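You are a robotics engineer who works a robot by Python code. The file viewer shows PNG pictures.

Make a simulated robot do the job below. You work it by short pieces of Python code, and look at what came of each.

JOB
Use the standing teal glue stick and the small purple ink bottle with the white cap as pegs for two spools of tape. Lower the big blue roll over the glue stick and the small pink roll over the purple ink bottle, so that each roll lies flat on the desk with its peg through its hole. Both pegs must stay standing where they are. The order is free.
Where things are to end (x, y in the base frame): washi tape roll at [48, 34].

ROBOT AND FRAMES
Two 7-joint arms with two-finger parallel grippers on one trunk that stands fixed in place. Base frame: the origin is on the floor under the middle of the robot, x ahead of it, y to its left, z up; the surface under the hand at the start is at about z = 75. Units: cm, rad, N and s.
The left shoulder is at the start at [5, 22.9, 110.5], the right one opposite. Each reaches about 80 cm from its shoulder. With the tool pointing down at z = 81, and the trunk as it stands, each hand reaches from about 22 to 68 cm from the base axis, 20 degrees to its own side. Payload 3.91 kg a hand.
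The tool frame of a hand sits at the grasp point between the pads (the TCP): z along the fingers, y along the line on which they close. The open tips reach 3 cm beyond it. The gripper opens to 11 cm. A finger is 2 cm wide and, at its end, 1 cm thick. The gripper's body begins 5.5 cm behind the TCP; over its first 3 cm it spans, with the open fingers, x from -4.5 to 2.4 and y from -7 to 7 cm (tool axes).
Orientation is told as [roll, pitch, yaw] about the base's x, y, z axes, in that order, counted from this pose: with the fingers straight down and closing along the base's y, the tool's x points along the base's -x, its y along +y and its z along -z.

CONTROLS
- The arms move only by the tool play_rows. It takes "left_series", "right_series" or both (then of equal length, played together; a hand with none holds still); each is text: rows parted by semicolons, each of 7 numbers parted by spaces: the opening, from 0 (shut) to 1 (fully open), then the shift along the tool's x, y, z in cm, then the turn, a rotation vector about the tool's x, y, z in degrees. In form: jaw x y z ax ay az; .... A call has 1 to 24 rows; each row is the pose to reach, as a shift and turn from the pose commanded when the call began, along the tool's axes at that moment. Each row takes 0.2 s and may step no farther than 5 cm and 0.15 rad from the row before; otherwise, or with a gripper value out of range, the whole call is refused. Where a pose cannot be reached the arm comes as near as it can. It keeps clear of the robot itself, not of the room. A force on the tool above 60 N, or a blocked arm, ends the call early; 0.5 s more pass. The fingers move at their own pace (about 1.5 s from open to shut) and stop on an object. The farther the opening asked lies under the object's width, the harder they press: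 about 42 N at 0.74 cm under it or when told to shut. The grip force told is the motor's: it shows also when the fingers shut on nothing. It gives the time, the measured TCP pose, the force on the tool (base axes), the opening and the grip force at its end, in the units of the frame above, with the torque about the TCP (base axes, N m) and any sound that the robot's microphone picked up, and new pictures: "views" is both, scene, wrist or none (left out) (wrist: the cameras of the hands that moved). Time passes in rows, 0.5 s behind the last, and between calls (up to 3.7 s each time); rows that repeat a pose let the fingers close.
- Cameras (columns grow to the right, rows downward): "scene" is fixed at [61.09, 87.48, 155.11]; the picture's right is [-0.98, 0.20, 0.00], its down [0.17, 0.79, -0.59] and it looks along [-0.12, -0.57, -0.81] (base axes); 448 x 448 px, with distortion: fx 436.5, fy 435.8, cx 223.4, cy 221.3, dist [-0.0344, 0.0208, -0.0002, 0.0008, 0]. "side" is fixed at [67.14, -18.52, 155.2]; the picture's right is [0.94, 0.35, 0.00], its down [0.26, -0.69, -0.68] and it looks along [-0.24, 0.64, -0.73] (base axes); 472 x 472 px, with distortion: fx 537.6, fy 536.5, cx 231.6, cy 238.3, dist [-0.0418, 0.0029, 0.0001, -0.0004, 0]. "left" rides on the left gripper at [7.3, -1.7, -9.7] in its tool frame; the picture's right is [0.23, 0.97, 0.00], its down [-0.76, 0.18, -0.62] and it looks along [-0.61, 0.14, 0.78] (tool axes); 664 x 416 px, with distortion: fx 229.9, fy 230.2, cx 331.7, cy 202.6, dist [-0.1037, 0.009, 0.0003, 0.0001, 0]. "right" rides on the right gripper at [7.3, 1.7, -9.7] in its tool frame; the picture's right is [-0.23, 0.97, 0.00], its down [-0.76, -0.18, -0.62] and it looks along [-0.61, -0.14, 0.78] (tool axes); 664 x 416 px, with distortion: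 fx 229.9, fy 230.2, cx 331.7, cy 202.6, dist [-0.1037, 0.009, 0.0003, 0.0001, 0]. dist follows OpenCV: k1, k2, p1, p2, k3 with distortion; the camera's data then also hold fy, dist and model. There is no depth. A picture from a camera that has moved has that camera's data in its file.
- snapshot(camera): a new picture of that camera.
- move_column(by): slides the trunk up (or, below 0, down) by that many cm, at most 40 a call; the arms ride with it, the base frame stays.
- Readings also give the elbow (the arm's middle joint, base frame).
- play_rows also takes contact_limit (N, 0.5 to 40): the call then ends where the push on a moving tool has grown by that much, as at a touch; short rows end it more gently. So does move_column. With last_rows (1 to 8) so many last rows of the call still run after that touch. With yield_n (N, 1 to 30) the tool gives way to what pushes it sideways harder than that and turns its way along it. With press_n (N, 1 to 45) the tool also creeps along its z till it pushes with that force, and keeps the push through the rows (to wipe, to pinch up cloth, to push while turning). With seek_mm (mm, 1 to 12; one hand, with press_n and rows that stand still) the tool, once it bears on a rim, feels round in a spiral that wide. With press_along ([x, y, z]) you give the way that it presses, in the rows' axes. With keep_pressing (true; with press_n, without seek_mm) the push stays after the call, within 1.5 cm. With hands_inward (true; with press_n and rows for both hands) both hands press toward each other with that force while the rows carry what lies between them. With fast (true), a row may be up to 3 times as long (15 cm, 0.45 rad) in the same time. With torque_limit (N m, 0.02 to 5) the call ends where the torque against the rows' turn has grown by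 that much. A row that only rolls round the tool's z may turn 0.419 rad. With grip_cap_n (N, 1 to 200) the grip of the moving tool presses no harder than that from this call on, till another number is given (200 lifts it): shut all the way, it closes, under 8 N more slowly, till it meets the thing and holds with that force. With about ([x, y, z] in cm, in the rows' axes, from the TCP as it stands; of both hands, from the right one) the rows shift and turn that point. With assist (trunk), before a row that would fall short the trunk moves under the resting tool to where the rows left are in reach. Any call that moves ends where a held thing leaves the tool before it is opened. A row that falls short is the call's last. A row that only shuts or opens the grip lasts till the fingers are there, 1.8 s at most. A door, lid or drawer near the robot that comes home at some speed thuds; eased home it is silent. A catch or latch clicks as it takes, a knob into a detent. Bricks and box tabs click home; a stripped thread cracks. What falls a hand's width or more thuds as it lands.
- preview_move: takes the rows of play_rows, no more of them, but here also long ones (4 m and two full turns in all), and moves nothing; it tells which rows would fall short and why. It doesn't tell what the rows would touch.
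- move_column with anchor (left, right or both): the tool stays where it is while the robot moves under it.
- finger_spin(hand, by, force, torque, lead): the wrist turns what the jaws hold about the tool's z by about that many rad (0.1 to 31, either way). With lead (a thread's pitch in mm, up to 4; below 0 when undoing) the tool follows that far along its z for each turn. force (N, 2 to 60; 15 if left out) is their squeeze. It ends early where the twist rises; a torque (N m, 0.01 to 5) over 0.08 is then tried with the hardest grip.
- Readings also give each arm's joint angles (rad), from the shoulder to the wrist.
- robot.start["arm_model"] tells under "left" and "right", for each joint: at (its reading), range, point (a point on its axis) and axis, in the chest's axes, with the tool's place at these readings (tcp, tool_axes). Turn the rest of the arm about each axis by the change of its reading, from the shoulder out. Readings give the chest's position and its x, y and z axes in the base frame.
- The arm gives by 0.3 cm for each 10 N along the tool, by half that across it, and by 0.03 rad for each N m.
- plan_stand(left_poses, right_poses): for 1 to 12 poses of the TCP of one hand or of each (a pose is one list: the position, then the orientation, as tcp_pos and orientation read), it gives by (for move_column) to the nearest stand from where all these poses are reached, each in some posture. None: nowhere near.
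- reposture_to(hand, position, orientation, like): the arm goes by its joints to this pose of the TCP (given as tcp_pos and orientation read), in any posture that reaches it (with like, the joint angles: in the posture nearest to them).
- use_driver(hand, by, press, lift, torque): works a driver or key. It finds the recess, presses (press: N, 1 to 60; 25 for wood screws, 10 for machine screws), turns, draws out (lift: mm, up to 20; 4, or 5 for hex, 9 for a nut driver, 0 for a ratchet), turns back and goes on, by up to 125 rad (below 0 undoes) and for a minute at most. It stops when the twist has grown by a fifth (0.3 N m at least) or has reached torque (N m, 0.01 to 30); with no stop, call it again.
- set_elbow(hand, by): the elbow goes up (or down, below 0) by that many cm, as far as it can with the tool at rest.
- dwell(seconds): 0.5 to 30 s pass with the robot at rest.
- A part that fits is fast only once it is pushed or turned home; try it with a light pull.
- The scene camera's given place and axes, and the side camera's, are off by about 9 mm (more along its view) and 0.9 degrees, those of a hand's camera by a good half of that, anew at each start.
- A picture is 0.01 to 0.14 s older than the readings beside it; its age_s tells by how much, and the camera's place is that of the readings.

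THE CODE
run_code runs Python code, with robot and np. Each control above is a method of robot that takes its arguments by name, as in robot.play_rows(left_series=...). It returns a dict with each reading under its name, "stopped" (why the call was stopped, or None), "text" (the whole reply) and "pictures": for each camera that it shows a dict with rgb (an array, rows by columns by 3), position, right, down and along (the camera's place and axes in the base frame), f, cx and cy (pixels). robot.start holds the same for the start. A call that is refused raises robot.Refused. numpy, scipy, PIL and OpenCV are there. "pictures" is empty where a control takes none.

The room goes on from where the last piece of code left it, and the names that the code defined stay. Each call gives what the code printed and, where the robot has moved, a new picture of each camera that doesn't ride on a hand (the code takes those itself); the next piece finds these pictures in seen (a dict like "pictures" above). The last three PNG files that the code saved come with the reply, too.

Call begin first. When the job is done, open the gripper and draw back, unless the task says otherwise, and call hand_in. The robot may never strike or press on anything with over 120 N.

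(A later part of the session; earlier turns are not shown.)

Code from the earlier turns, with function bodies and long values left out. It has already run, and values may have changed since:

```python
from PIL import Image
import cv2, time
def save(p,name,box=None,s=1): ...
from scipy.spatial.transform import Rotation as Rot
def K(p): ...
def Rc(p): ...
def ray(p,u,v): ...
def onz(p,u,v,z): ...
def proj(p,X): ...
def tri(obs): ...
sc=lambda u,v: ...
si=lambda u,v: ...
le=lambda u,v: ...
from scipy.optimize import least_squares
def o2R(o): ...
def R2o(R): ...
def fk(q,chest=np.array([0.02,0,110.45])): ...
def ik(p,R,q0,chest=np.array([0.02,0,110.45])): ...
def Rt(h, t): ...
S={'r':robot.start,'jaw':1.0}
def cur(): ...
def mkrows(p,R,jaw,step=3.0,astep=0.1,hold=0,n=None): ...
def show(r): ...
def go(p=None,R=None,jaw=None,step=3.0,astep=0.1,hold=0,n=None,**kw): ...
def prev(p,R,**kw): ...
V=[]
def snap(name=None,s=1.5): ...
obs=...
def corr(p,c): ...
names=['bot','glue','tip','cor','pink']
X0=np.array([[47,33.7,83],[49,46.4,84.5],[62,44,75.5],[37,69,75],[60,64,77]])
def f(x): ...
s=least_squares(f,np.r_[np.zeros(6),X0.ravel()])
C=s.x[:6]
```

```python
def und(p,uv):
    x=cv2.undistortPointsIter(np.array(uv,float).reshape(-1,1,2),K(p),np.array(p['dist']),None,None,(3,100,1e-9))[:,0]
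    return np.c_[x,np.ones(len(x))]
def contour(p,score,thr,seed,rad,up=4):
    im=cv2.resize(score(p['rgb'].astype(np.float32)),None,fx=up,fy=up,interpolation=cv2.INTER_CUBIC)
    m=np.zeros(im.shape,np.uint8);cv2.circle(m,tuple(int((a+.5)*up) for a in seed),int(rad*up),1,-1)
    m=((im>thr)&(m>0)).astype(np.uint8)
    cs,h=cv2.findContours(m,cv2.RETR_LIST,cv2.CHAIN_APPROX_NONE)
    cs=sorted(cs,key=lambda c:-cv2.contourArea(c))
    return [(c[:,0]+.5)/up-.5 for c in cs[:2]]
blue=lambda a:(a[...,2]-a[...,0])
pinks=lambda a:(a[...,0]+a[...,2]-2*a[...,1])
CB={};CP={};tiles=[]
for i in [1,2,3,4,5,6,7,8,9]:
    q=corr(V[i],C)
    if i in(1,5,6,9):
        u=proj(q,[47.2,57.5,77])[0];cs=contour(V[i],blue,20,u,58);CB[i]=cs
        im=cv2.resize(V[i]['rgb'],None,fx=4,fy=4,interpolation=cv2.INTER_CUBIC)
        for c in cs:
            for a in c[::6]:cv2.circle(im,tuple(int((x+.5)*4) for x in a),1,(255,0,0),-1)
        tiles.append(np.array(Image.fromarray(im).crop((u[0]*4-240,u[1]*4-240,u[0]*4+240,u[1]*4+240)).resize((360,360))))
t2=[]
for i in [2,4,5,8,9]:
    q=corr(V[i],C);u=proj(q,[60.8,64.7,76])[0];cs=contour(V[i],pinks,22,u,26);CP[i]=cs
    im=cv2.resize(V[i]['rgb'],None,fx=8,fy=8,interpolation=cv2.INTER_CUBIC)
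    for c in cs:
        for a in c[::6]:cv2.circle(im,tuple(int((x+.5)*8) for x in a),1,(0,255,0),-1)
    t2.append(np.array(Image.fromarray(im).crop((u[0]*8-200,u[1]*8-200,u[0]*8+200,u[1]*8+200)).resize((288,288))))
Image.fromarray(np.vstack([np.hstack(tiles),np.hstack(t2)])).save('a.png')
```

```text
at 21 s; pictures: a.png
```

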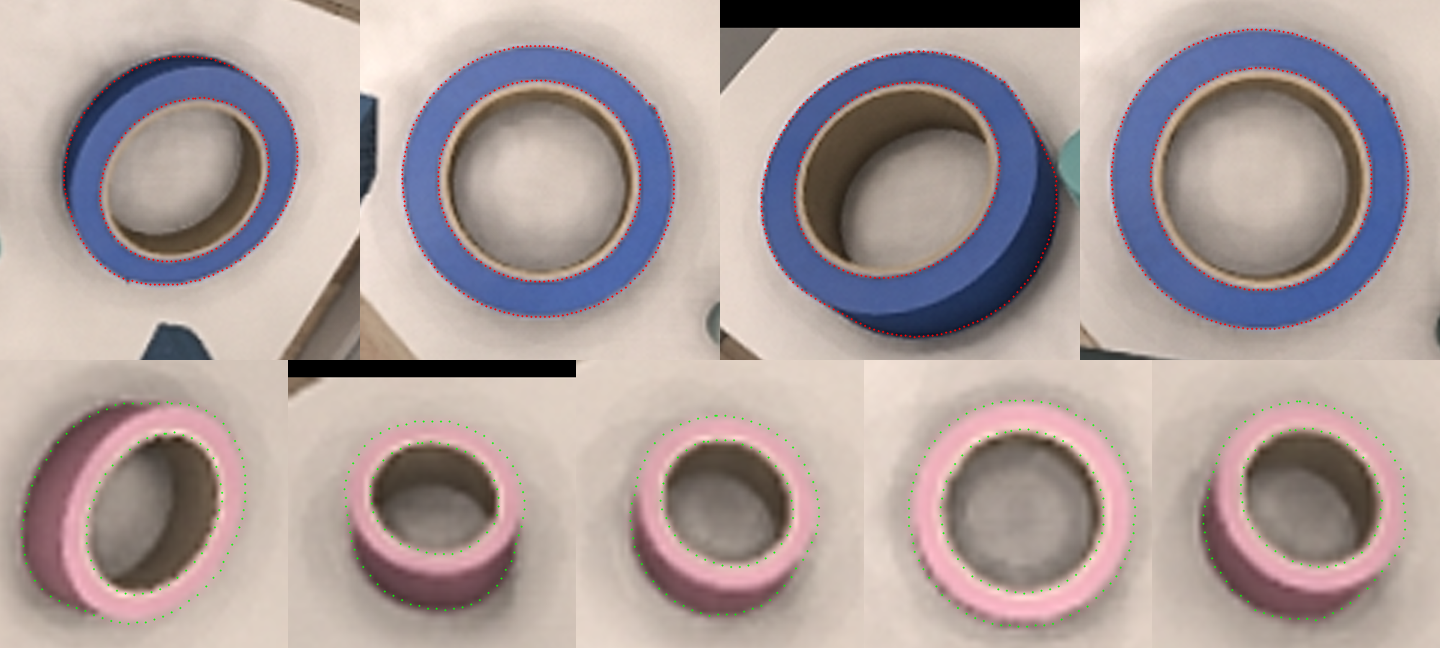

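```python
obs[7]=dict(bot=(499,133),cor=(10,15))
obs[9]=dict(tip=(705,278),cor=(294,226))
for i in obs: obs[i].pop('pink',None)
names=['bot','glue','tip','cor']
def cylres(q,n,cx,cy,r,z0,z1):
    d=n@Rc(q);o=q['position'];dz=d[:,2]
    a=o[:2]+d[:,:2]*((z0-o[2])/dz)[:,None]-[cx,cy];b=o[:2]+d[:,:2]*((z1-o[2])/dz)[:,None]-[cx,cy]
    e=b-a;t=np.clip(-(a*e).sum(1)/((e*e).sum(1)+1e-12),0,1)
    return (np.linalg.norm(a+e*t[:,None],axis=1)-r)*q['f']/np.linalg.norm(o-[cx,cy,z1])
sub=lambda c,n:c[np.linspace(0,len(c)-1,n).astype(int)]
NB={i:[und(V[i],sub(c,24)) for c in cs] for i,cs in CB.items()}
NP={i:[und(V[i],sub(c,16)) for c in cs] for i,cs in CP.items()}
def f(x):
    c=x[:6];X=x[6:18].reshape(-1,3);zt,bx,by,br,bri,bz,px,py,pr,pri,pz=x[18:29];dv=x[29:].reshape(-1,6);res=[]
    Q=[corr(V[i],c+dv[i]) for i in range(10)]
    for i,o in obs.items():
        for k,uv in o.items(): res+=list(proj(Q[i],X[names.index(k)])[0]-((np.array(uv)+.5)/1.5-.5))
    for i,(a,b) in NB.items(): res+=list(.7*cylres(Q[i],a,bx,by,br,zt,bz))+list(.7*cylres(Q[i],b,bx,by,bri,bz,bz))
    for i,(a,b) in NP.items(): res+=list(.7*cylres(Q[i],a,px,py,pr,zt,pz))+list(.7*cylres(Q[i],b,px,py,pri,pz,pz))
    return np.r_[res,c[:3]/0.6*.5,c[3:]/0.01*.5,(dv[:,:3]/.05*.5).ravel(),(dv[:,3:]/.002*.5).ravel()]
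x0=np.r_[C,s.x[6:18],75,47.2,57.5,5.7,4.1,77.4,60.8,64.7,2.2,1.6,76.5,np.zeros(60)]
s2=least_squares(f,x0,loss='soft_l1');x=s2.x
C=x[:6];print(C[:3],np.degrees(C[3:]));print(dict(zip(names,x[6:18].reshape(-1,3))));print('zt',x[18],'blue',x[19:24],'pink',x[24:29]);print(np.sqrt(np.mean(s2.fun**2)));print(x[29:].reshape(-1,6)*[1,1,1,100,100,100])
def overlay(p,curves,name,s=2,box=None,c=None):
    q=corr(p,C if c is None else c);im=cv2.resize(p['rgb'],None,fx=s,fy=s,interpolation=cv2.INTER_CUBIC)
    for X,col in curves:
        for a in proj(q,X):cv2.circle(im,tuple(int((v+.5)*s) for v in a),1,col,-1)
    I=Image.fromarray(im)
    if box:I=I.crop([int(b*s) for b in box])
    if name:I.save(name)
    return I
def circ(x,y,z,r,n=48):
    a=np.linspace(0,2*np.pi,n,endpoint=False);return np.c_[x+r*np.cos(a),y+r*np.sin(a),np.full(n,z)]
def fing(p,w):
    out=[]
    for sy in(-1,1):
        pts=[[sx,sy*w/2,z] for sx in(-1,1) for z in np.linspace(-3,3,13)]+[[xx,sy*(w/2+t),3] for xx in np.linspace(-1,1,6) for t in (0,1)]
        out.append((p['tcp']+np.array(pts)@p['R'].T,(255,255,0)))
    return out
overlay(V[8],fing(V[8],11),'a.png',3,(140,100,500,300))
b=x[6:9]
overlay(V[7],[(circ(b[0],b[1],b[2],.9,24),(255,0,0)),(circ(b[0],b[1],75,1.2,24),(0,255,0)),(circ(b[0],b[1],79,1.2,24),(0,255,255))],'b.png',10,(295,65,365,140))
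```

```text
[ 0.67 -0.01 -0.78] [-0.49  0.09 -0.53]
{'bot': array([48.07, 33.9 , 81.97]), 'glue': array([50.1 , 46.96, 83.82]), 'tip': array([63.58, 44.28, 75.32]), 'cor': array([38.21, 69.94, 74.73])}
zt 75.21719936668181 blue [47.22 57.48  5.61  4.16 77.45] pink [60.85 64.49  2.17  1.58 76.47]
0.1820241588591617
[[-0.01 -0.   -0.04 -0.14 -0.2   0.09]
 [ 0.01 -0.    0.03  0.16  0.12  0.1 ]
 [ 0.    0.01  0.03  0.05  0.07 -0.11]
 [ 0.   -0.02 -0.01  0.04  0.05 -0.02]
 [ 0.01  0.03 -0.02 -0.15 -0.04  0.14]
 [ 0.01  0.01  0.01 -0.13  0.1  -0.01]
 [-0.01 -0.   -0.01  0.07  0.03  0.03]
 [-0.01 -0.01  0.02 -0.04 -0.08 -0.35]
 [ 0.01 -0.02  0.01  0.06  0.04  0.03]
 [-0.02 -0.   -0.03  0.02 -0.1  -0.01]]
at 21 s; pictures: a.png, b.png
```

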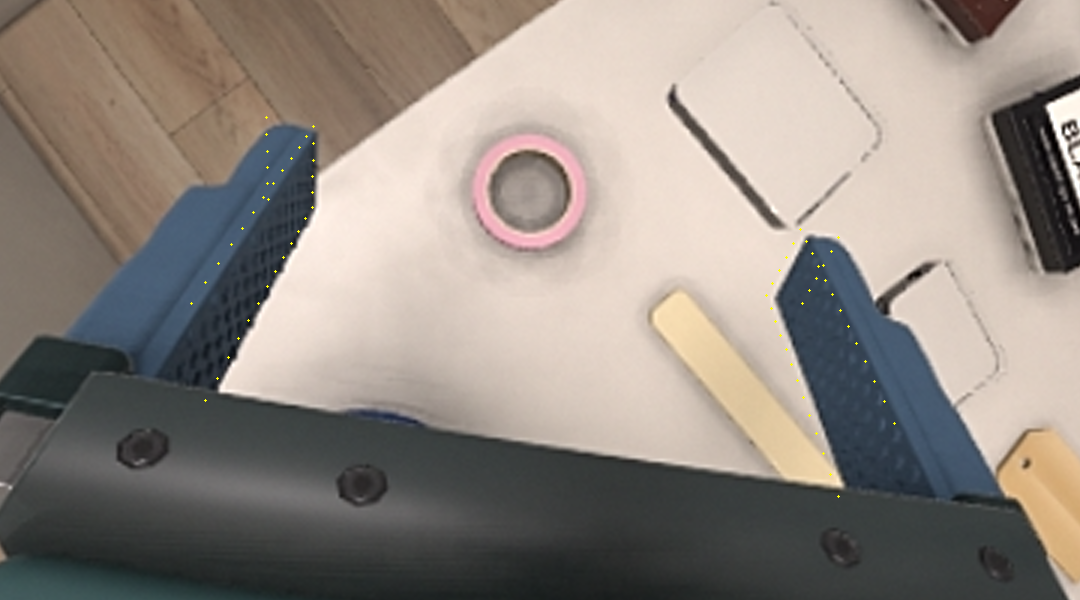

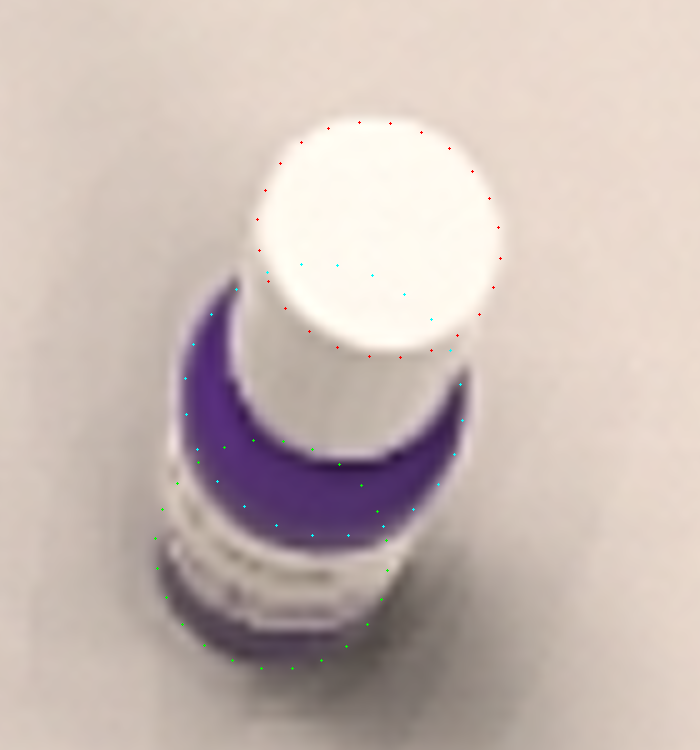

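```python
def fl(h):
    h=np.radians(h);return np.array([np.cos(h),np.sin(h),0]),np.array([-np.sin(h),np.cos(h),0])
UP=np.array([0,0,1.])
F,L=fl(40)
BL=np.array([47.22,57.48,0]);GL=np.array([50.1,46.96,0]);BO=np.array([48.07,33.9,0]);PK=np.array([60.85,64.5,0])
gb=BL+4.62*L-1.03*F
print(gb)
go(gb+UP*88,Rt(40,38),jaw=0.38,hold=3)
go(gb+UP*82,Rt(40,38),step=1.5,hold=1)
p=snap()
overlay(p,fing(p,S['r']['left_grip_width'])+[(circ(*BL[:2],77.4,5.6),(255,0,0)),(circ(*BL[:2],77.4,3.8),(255,0,0))],'a.png',2)
```

```text
[43.46 60.36  0.  ]
t 21.8 stop None p [43.4, 60.49, 88.12] o [-0.002, 0.664, -2.448] F [-0.1, -0.3, 0.2] T [0.0, 0.01, 0.0] w 4.12 g 0.1 q [-0.07, 1.756, -0.361, 1.721, 1.005, -0.745, -1.922] chest [-0.07, 0.04, 110.94]
t 23.3 stop None p [43.45, 60.34, 81.95] o [-0.001, 0.664, -2.44] F [-0.2, -0.4, -0.9] T [0.0, 0.0, -0.01] w 4.12 g 0.0 q [-0.087, 1.501, -0.293, 1.649, 0.81, -0.82, -1.967] chest [-0.07, 0.02, 110.94]
at 23 s; pictures: scene, side, a.png
```

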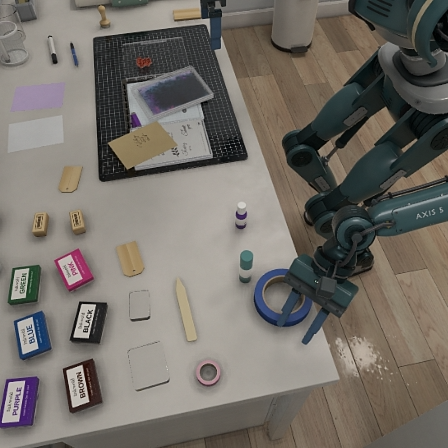

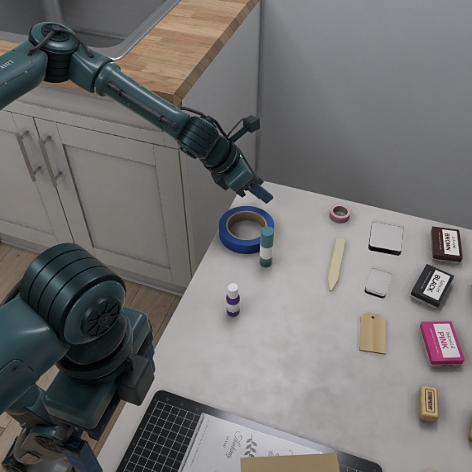

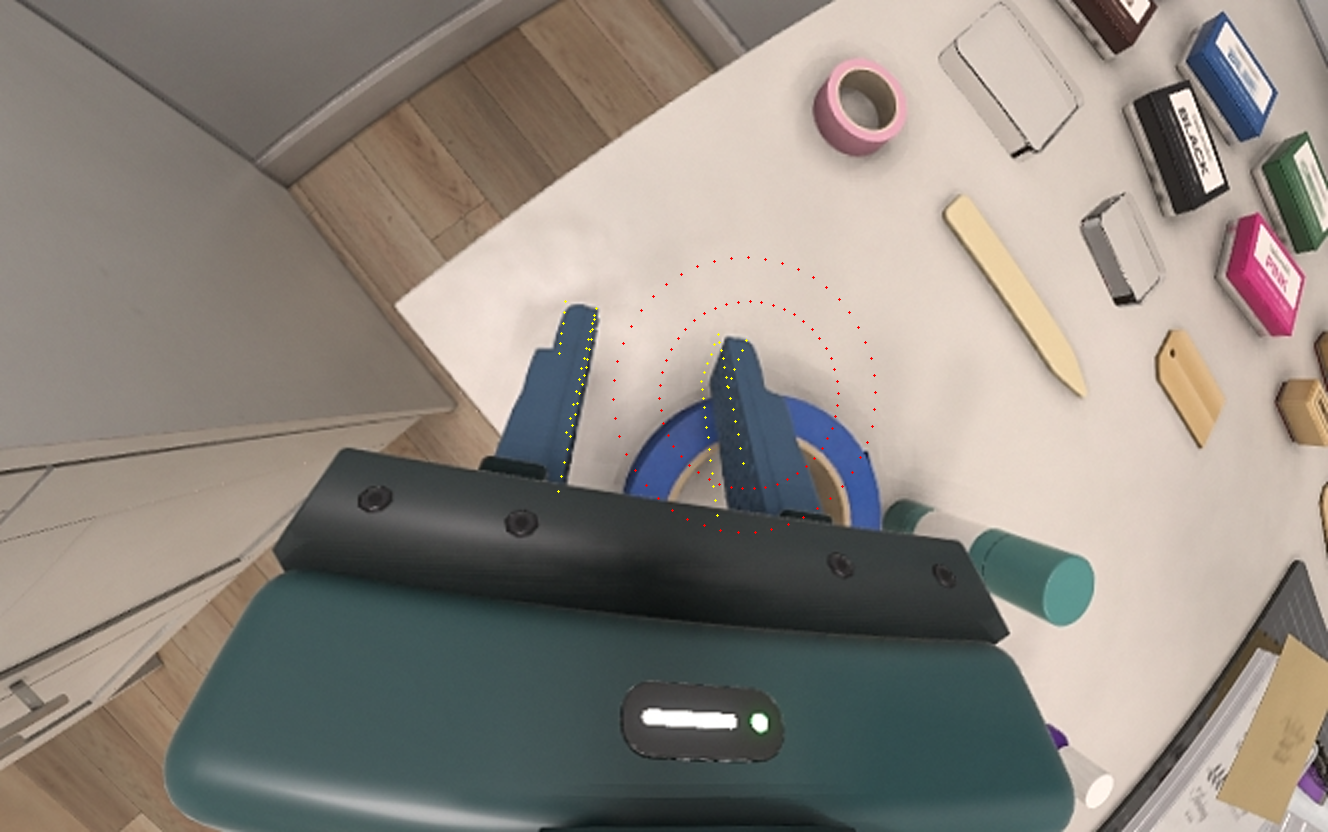

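```python
print(S['r']['text'])
go(gb+UP*90,Rt(40,38),step=2)
go([40,52,90],Rt(40,38),step=2,jaw=0.8,hold=2)
p=snap()
overlay(p,[(circ(*BL[:2],77.4,5.6),(255,0,0)),(circ(*GL[:2],83.8,1.2,16),(255,0,0)),(circ(*GL[:2],75,1.2,16),(255,0,0)),(circ(*PK[:2],76.5,2.15,24),(255,0,0)),(circ(*BO[:2],82,.9,16),(255,0,0))],'a.png',2)
save(robot.snapshot(camera='side')['pictures']['side'],'b.png',(200,170,400,340),5)
```

```text
clock: 23.3
left_tcp_pos: [43.45, 60.34, 81.95]
left_orientation: [-0.001, 0.664, -2.44]
left_contact_force: [-0.2, -0.4, -0.9]
left_torque: [0.0, 0.0, -0.01]
left_grip_width: 4.12
left_grasp_force: 0.0
left_joint angles: [-0.087, 1.501, -0.293, 1.649, 0.81, -0.82, -1.967]
left_elbow: [6.89, 53.77, 108.39]
right_tcp_pos: [47.67, 0.28, 103.54]
right_orientation: [-0.001, 0.0, -0.002]
right_contact_force: [0.0, -0.2, -0.3]
right_torque: [-0.01, 0.0, -0.03]
right_grip_width: 11.02
right_grasp_force: 0.1
right_joint angles: [1.763, 0.18, -1.466, 1.354, -1.414, 1.744, -1.943]
right_elbow: [35.37, -26.35, 117.12]
left joints allow a turn about the tool's z of: [1.047, -6.283]
trunk travel left (down, up): [-33.0, 17.3]
chest position: [-0.07, 0.02, 110.94]
chest axes: [[1.0, 0.0, 0.0], [0.0, 1.0, 0.0001], [0.0, -0.0001, 1.0]]
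t 24.7 stop None p [43.34, 60.32, 90.16] o [0.001, 0.663, -2.447] F [0.1, -0.4, 0.3] T [-0.01, 0.01, -0.03] w 4.12 g 0.0 q [-0.045, 1.817, -0.377, 1.74, 1.066, -0.742, -1.929] chest [-0.07, 0.02, 110.94]
t 26.3 stop None p [40.29, 52.09, 90.0] o [-0.003, 0.667, -2.439] F [-1.5, -0.2, 0.7] T [-0.01, 0.04, 0.02] w 8.81 g 0.1 q [0.042, 1.883, -0.478, 2.075, 0.86, -0.883, -1.569] chest [-0.07, 0.03, 110.94]
at 26 s; pictures: scene, side, a.png, b.png
```

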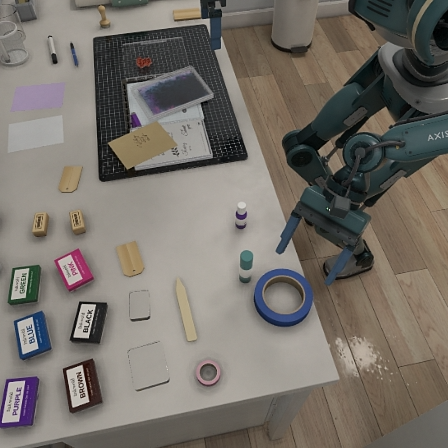

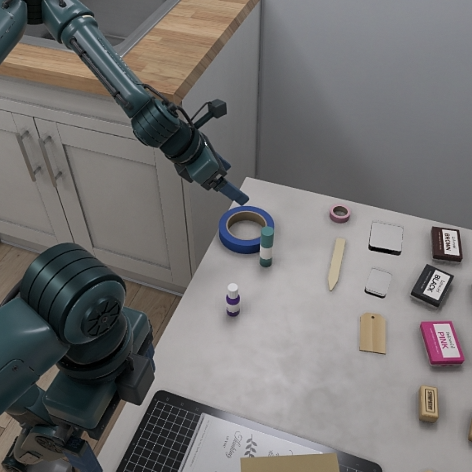

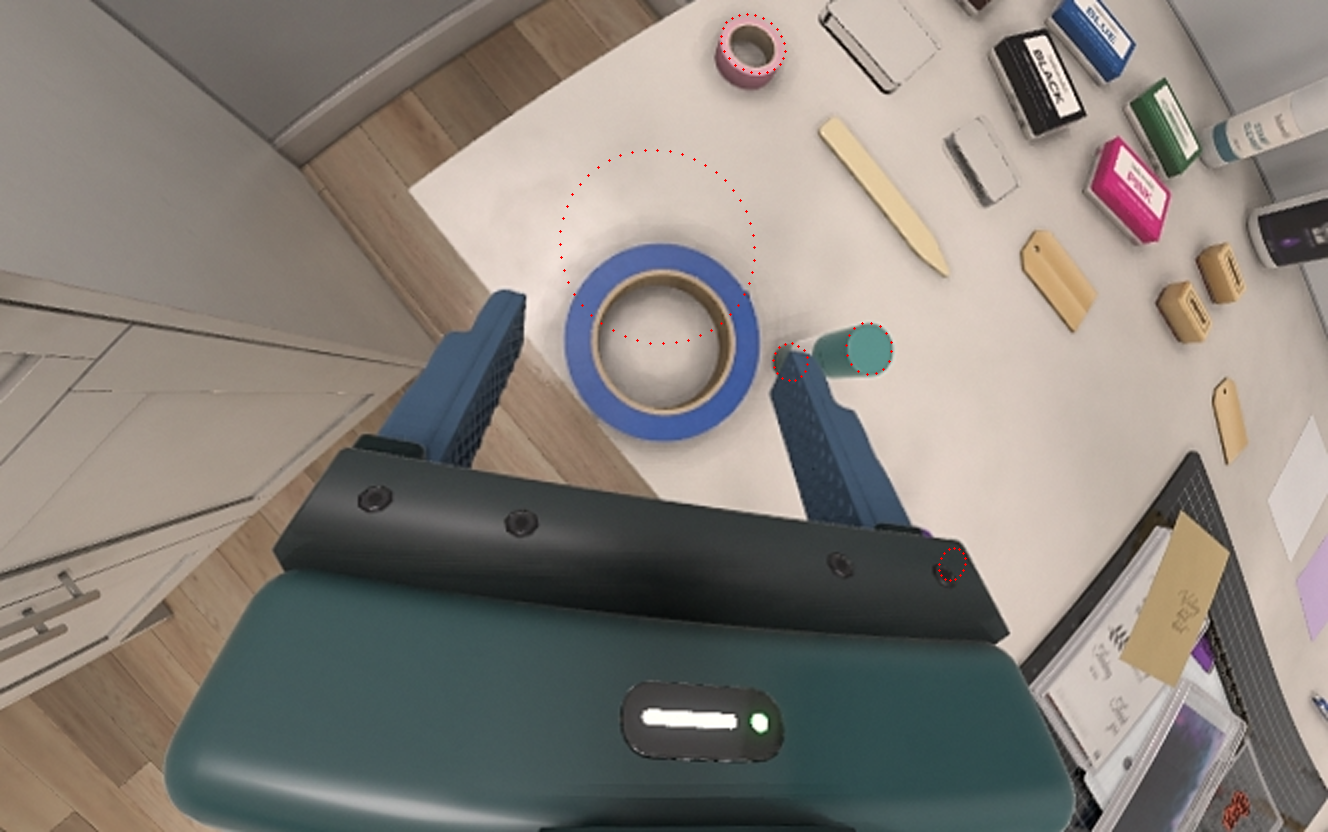

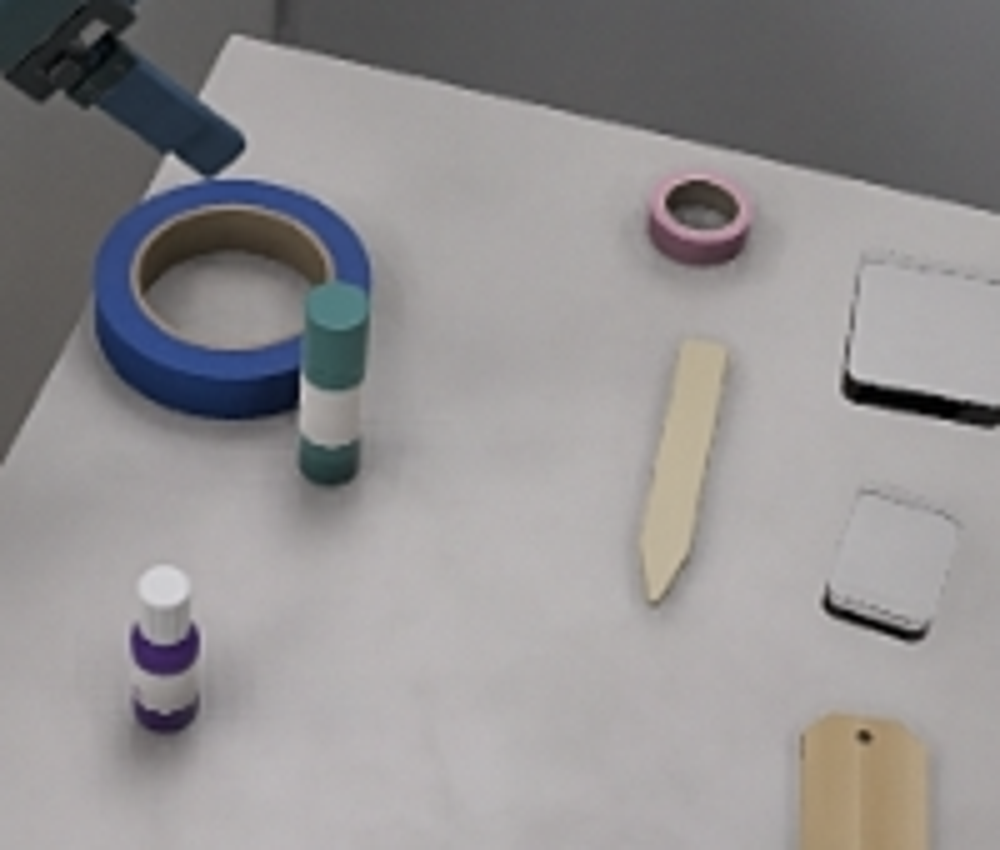

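```python
def fitblue(p,g,z=77.42,rad=70):
    q=corr(p,C);u=proj(q,[g[0],g[1],z])[0];cs=contour(p,blue,20,u,rad);a,b=[und(p,sub(c,60)) for c in cs]
    s=least_squares(lambda x:np.r_[cylres(q,a,x[0],x[1],5.61,z-2.3,z),cylres(q,b,x[0],x[1],4.16,z,z)],g[:2],loss='soft_l1')
    return np.r_[s.x,0],np.median(abs(s.fun))
BL,e=fitblue(p,np.array([43.8,52.7]),rad=54);print(BL,e)
gb=BL+4.62*L-1.03*F
go(gb+UP*88,Rt(40,38),jaw=0.38,hold=3)
go(gb+UP*82,Rt(40,38),step=1.5,hold=1)
p=snap()
overlay(p,fing(p,S['r']['left_grip_width'])+[(circ(*BL[:2],77.4,5.6),(255,0,0)),(circ(*BL[:2],77.4,3.8),(255,0,0))],'a.png',2)
```

```text
[43.96 53.05  0.  ] 0.11345880142892403
t 27.4 stop None p [39.99, 56.01, 87.86] o [0.003, 0.661, -2.443] F [0.2, 0.6, -1.6] T [0.02, 0.0, 0.0] w 4.13 g 0.0 q [0.035, 1.885, -0.569, 1.958, 0.859, -0.733, -1.62] chest [-0.07, 0.04, 110.94]
t 28.7 stop None p [40.23, 55.79, 82.04] o [0.003, 0.661, -2.443] F [0.1, -0.6, 0.1] T [-0.01, 0.0, 0.02] w 4.13 g 0.1 q [-0.024, 1.689, -0.546, 1.881, 0.686, -0.775, -1.604] chest [-0.07, 0.02, 110.94]
at 29 s; pictures: scene, side, a.png
```

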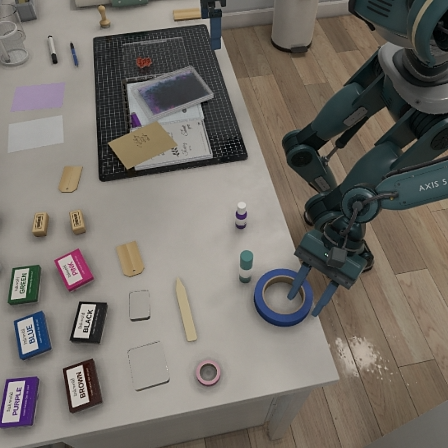

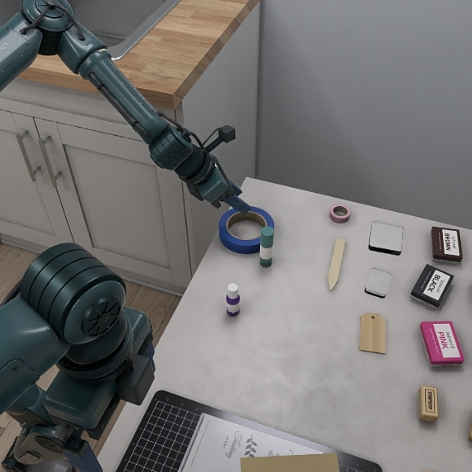

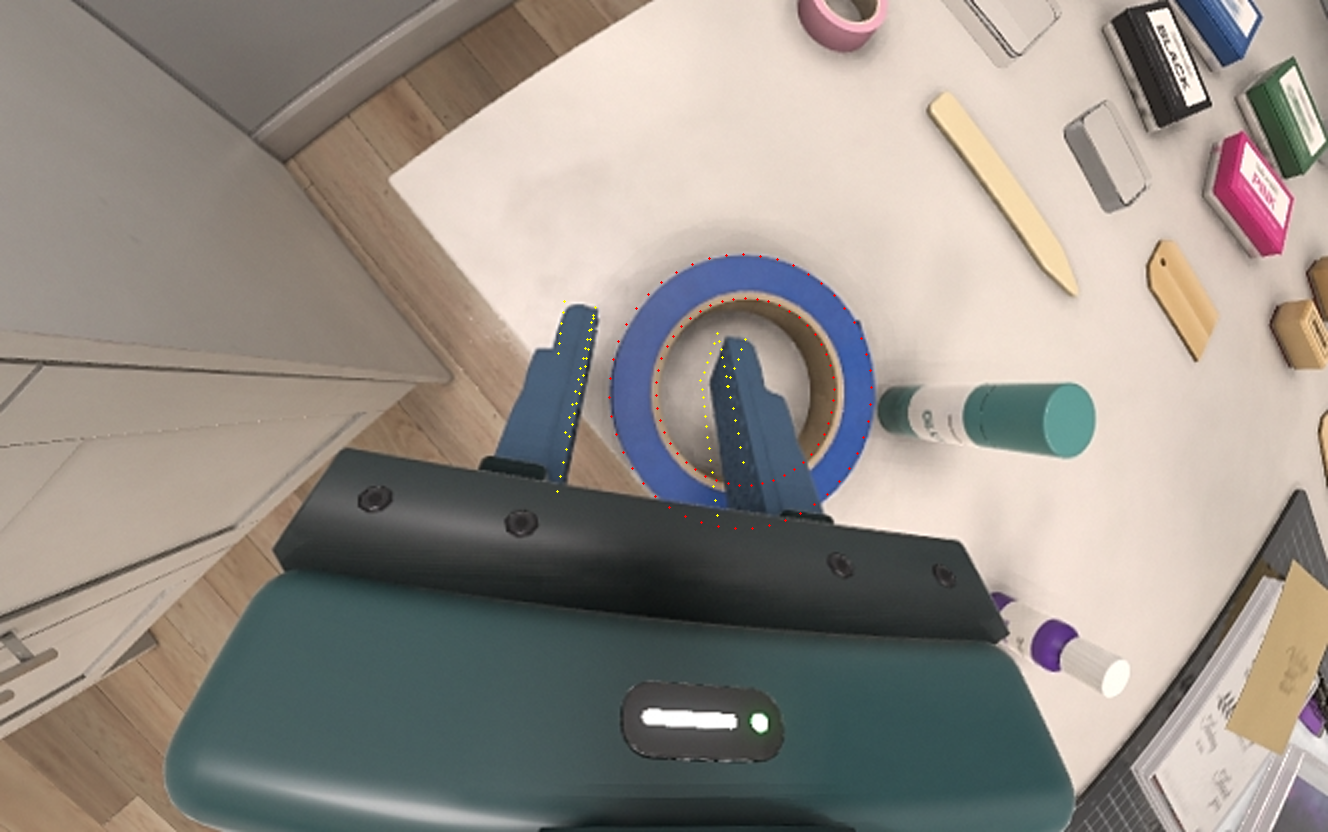

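```python
go(gb+UP*78.35,Rt(40,38),step=0.6,contact_limit=6)
p=snap()
overlay(p,fing(p,S['r']['left_grip_width'])+[(circ(*BL[:2],77.4,5.6),(255,0,0)),(circ(*BL[:2],77.4,3.8),(255,0,0))],'a.png',2)
```

```text
t 30.5 stop None p [40.23, 55.95, 78.29] o [-0.005, 0.669, -2.448] F [0.2, 0.2, -0.2] T [0.01, -0.03, -0.02] w 4.13 g 0.1 q [-0.04, 1.562, -0.55, 1.819, 0.576, -0.791, -1.611] chest [-0.07, 0.04, 110.94]
at 31 s; pictures: scene, side, a.png
```

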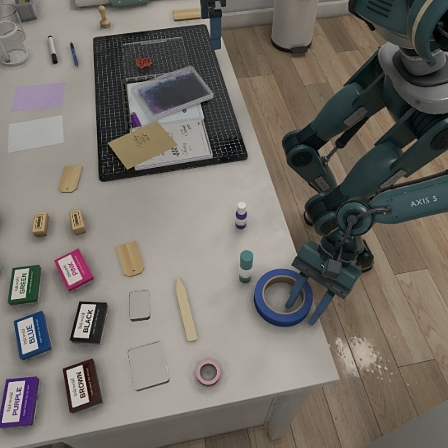

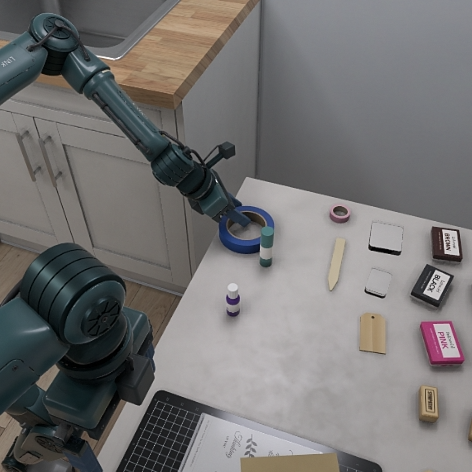

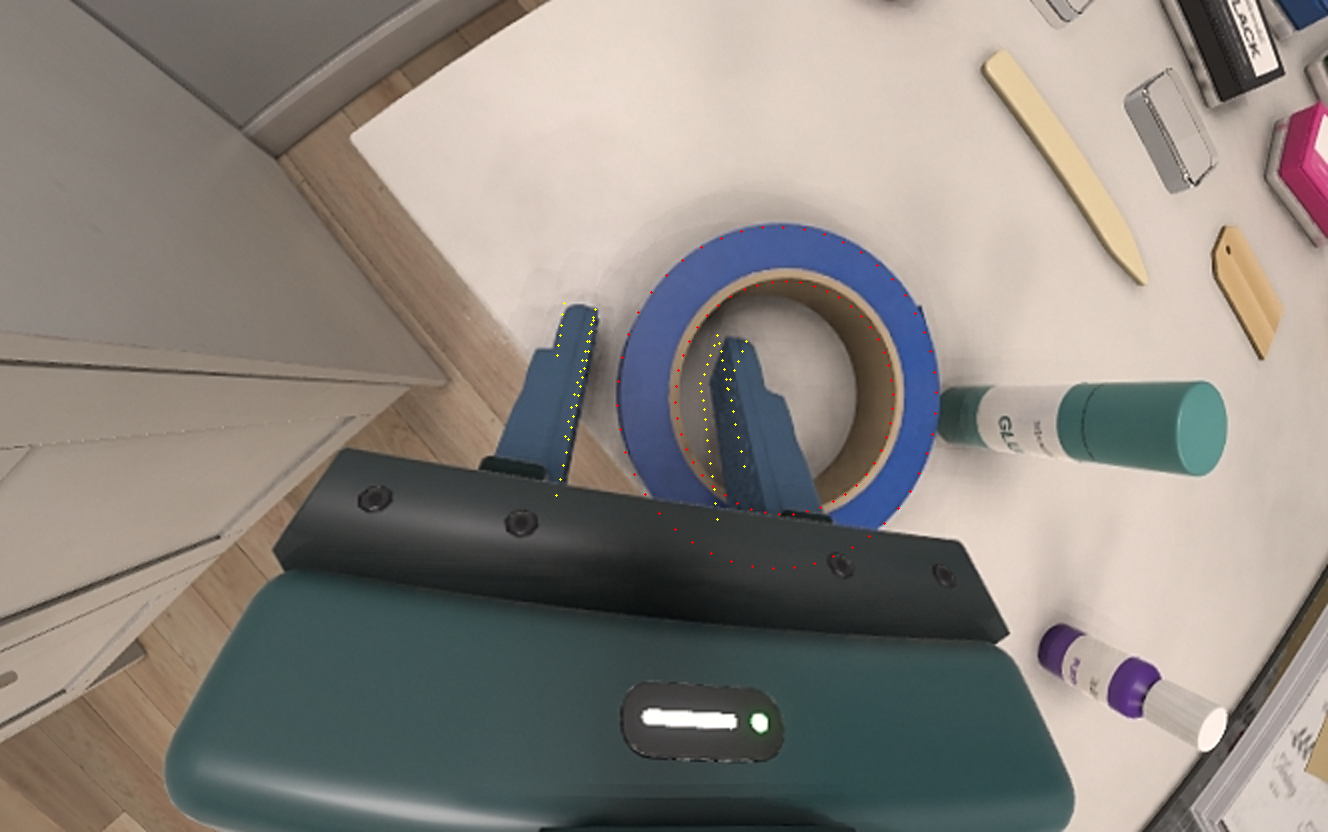

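```python
go(jaw=0.0,hold=4,grip_cap_n=28)
pg=snap();gp,gR=cur()
go(gp+UP*2+0.3*L,None,step=0.5)
p=snap()
a=overlay(pg,[(circ(*BL[:2],77.4,5.6),(255,0,0))],None,2,(230,80,640,330))
d=cur()[0]-gp
b=overlay(p,[(circ(*BL[:2],77.4,5.6)+d,(255,0,0))],None,2,(230,80,640,330))
Image.fromarray(np.vstack([a,b])).save('a.png')
print(np.abs(p['rgb'].astype(int)-pg['rgb'])[130:250,320:460].mean())
```

```text
t 32.7 stop None p [40.21, 55.95, 78.29] o [-0.006, 0.667, -2.448] F [0.2, 0.2, 0.4] T [-0.01, 0.03, 0.01] w 1.92 g 24.3 q [-0.04, 1.564, -0.55, 1.819, 0.576, -0.791, -1.611] chest [-0.07, 0.03, 110.94]
t 34.0 stop None p [40.2, 56.18, 80.36] o [-0.006, 0.669, -2.45] F [-0.3, -0.1, -1.1] T [0.0, 0.04, 0.01] w 1.92 g 23.8 q [-0.038, 1.641, -0.553, 1.852, 0.627, -0.775, -1.597] chest [-0.07, 0.03, 110.94]
9.099087301587302
at 34 s; pictures: scene, side, a.png
```

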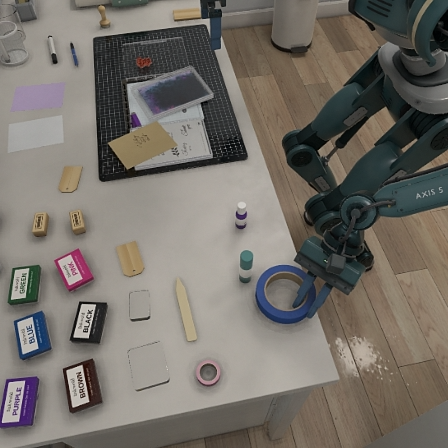

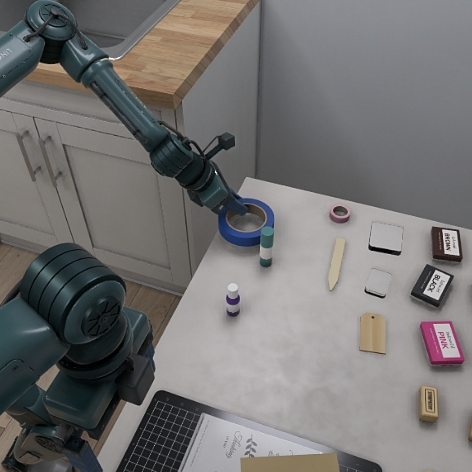

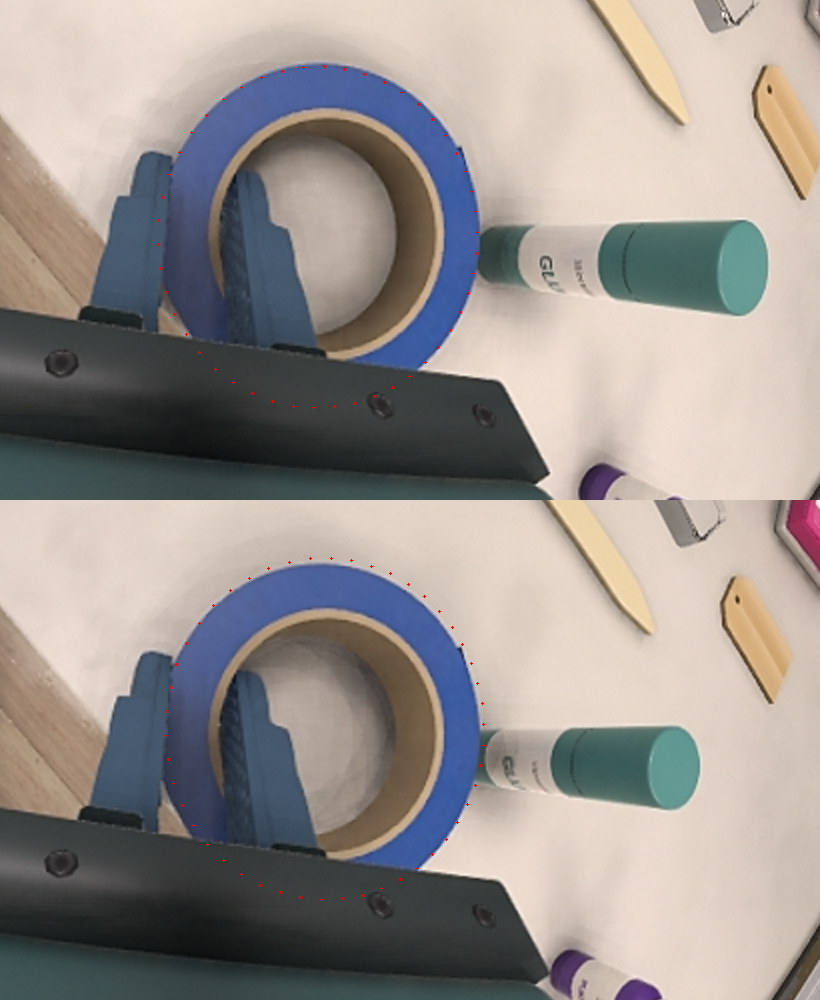

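```python
offB=BL-gp*[1,1,0];print(offB)
go(gp+UP*12+0.6*L,gR,step=1.5)
tb=GL+0.45*L-0.1*F-offB
go(tb+UP*(gp[2]+12),gR,step=1.5)
p=snap()
cz=cur()[0]+offB
overlay(p,[(circ(*cz[:2],77.4+12,5.6),(255,0,0)),(circ(*GL[:2],83.8,1.2,16),(255,0,0)),(circ(*GL[:2],75,1.2,16),(0,255,0))],'a.png',2)
```

```text
[ 3.75 -2.9   0.  ]
t 35.9 stop None p [39.66, 56.45, 90.31] o [0.001, 0.659, -2.448] F [-0.6, -0.1, -0.2] T [-0.01, 0.01, 0.01] w 1.92 g 23.5 q [0.033, 1.986, -0.574, 1.969, 0.951, -0.679, -1.642] chest [-0.06, 0.05, 110.94]
t 37.6 stop None p [46.14, 50.23, 90.13] o [-0.005, 0.671, -2.445] F [-0.6, -0.3, -1.3] T [-0.01, 0.03, 0.02] w 1.92 g 24.0 q [-0.569, 1.881, 0.187, 1.929, 0.925, -0.958, -1.588] chest [-0.07, 0.04, 110.98]
at 38 s; pictures: scene, side, a.png
```

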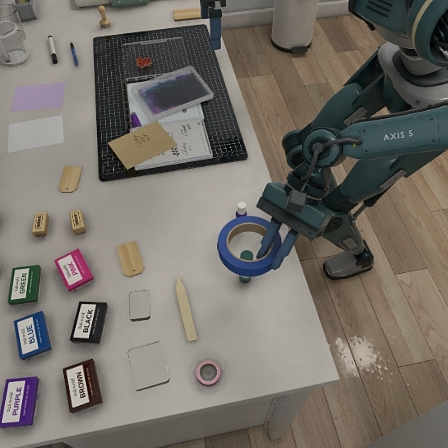

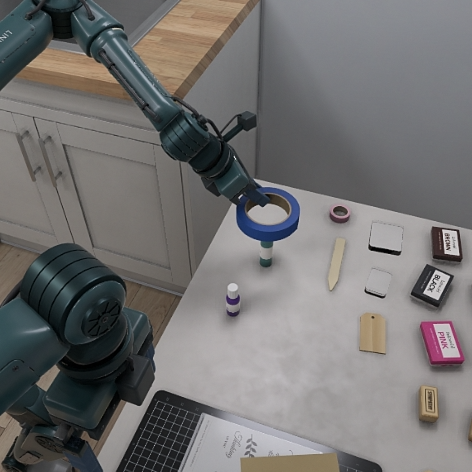

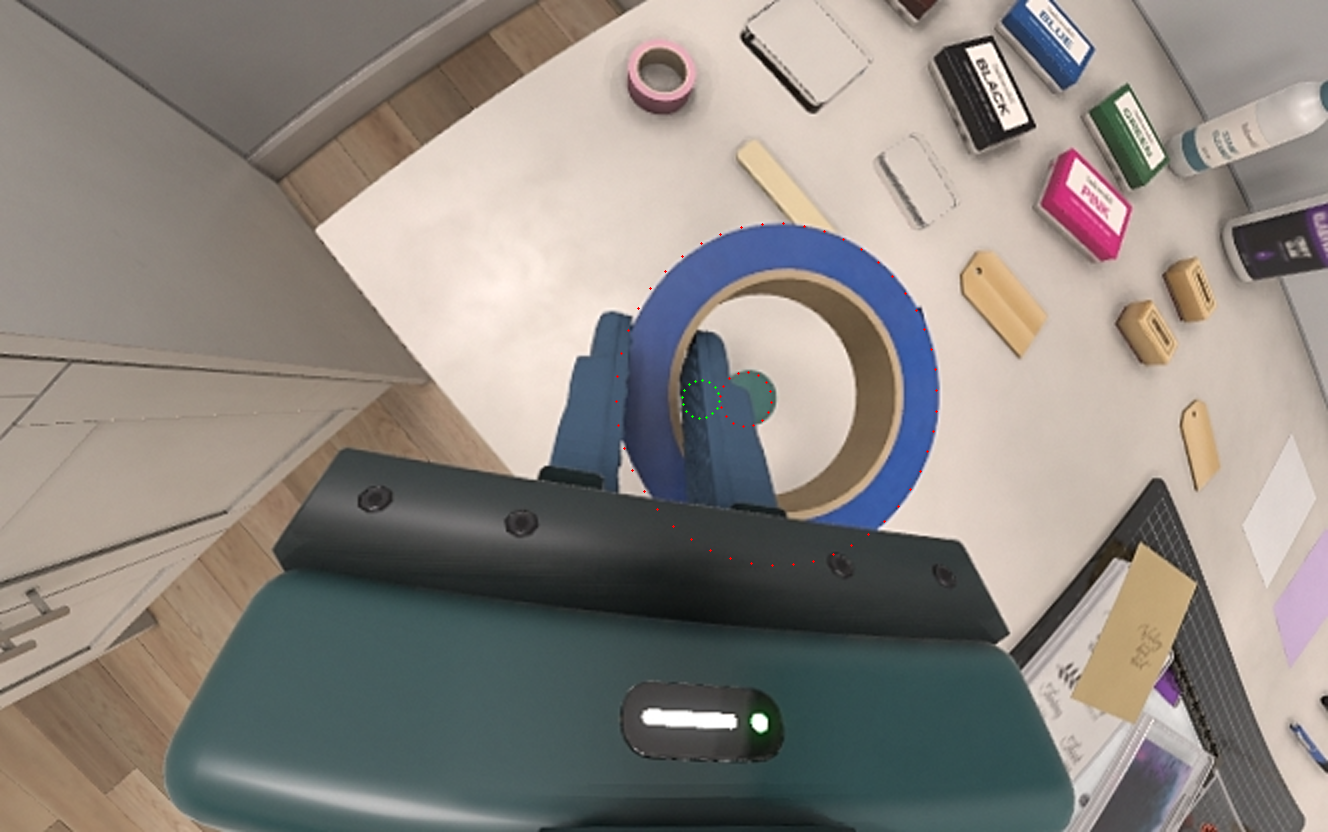

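```python
go(tb+UP*84.8,gR,step=0.6,contact_limit=4)
p=snap()
overlay(p,[(circ(*GL[:2],83.8,1.2,16),(255,0,0))],'a.png',3,(230,80,560,330))
go(tb+UP*81.5,gR,step=0.6,contact_limit=4)
p=snap()
overlay(p,[(circ(*GL[:2],83.8,1.2,16),(255,0,0))],'b.png',3,(230,80,560,330))
save(robot.snapshot(camera='side')['pictures']['side'],'c.png',(170,140,350,330),5)
```

```text
t 40.1 stop None p [45.97, 50.09, 84.82] o [-0.008, 0.668, -2.446] F [0.8, -0.1, -0.9] T [0.07, 0.01, 0.05] w 1.92 g 24.3 q [-0.808, 1.932, 0.241, 1.883, 0.787, -0.857, -1.405] chest [-0.06, 0.04, 110.98]
t 41.8 stop None p [45.88, 50.24, 81.44] o [-0.008, 0.668, -2.446] F [1.2, 0.2, -0.4] T [0.05, 0.03, 0.0] w 1.92 g 23.9 q [-0.967, 1.972, 0.288, 1.834, 0.698, -0.801, -1.283] chest [-0.06, 0.04, 110.98]
at 42 s; pictures: scene, side, a.png, b.png, c.png
```

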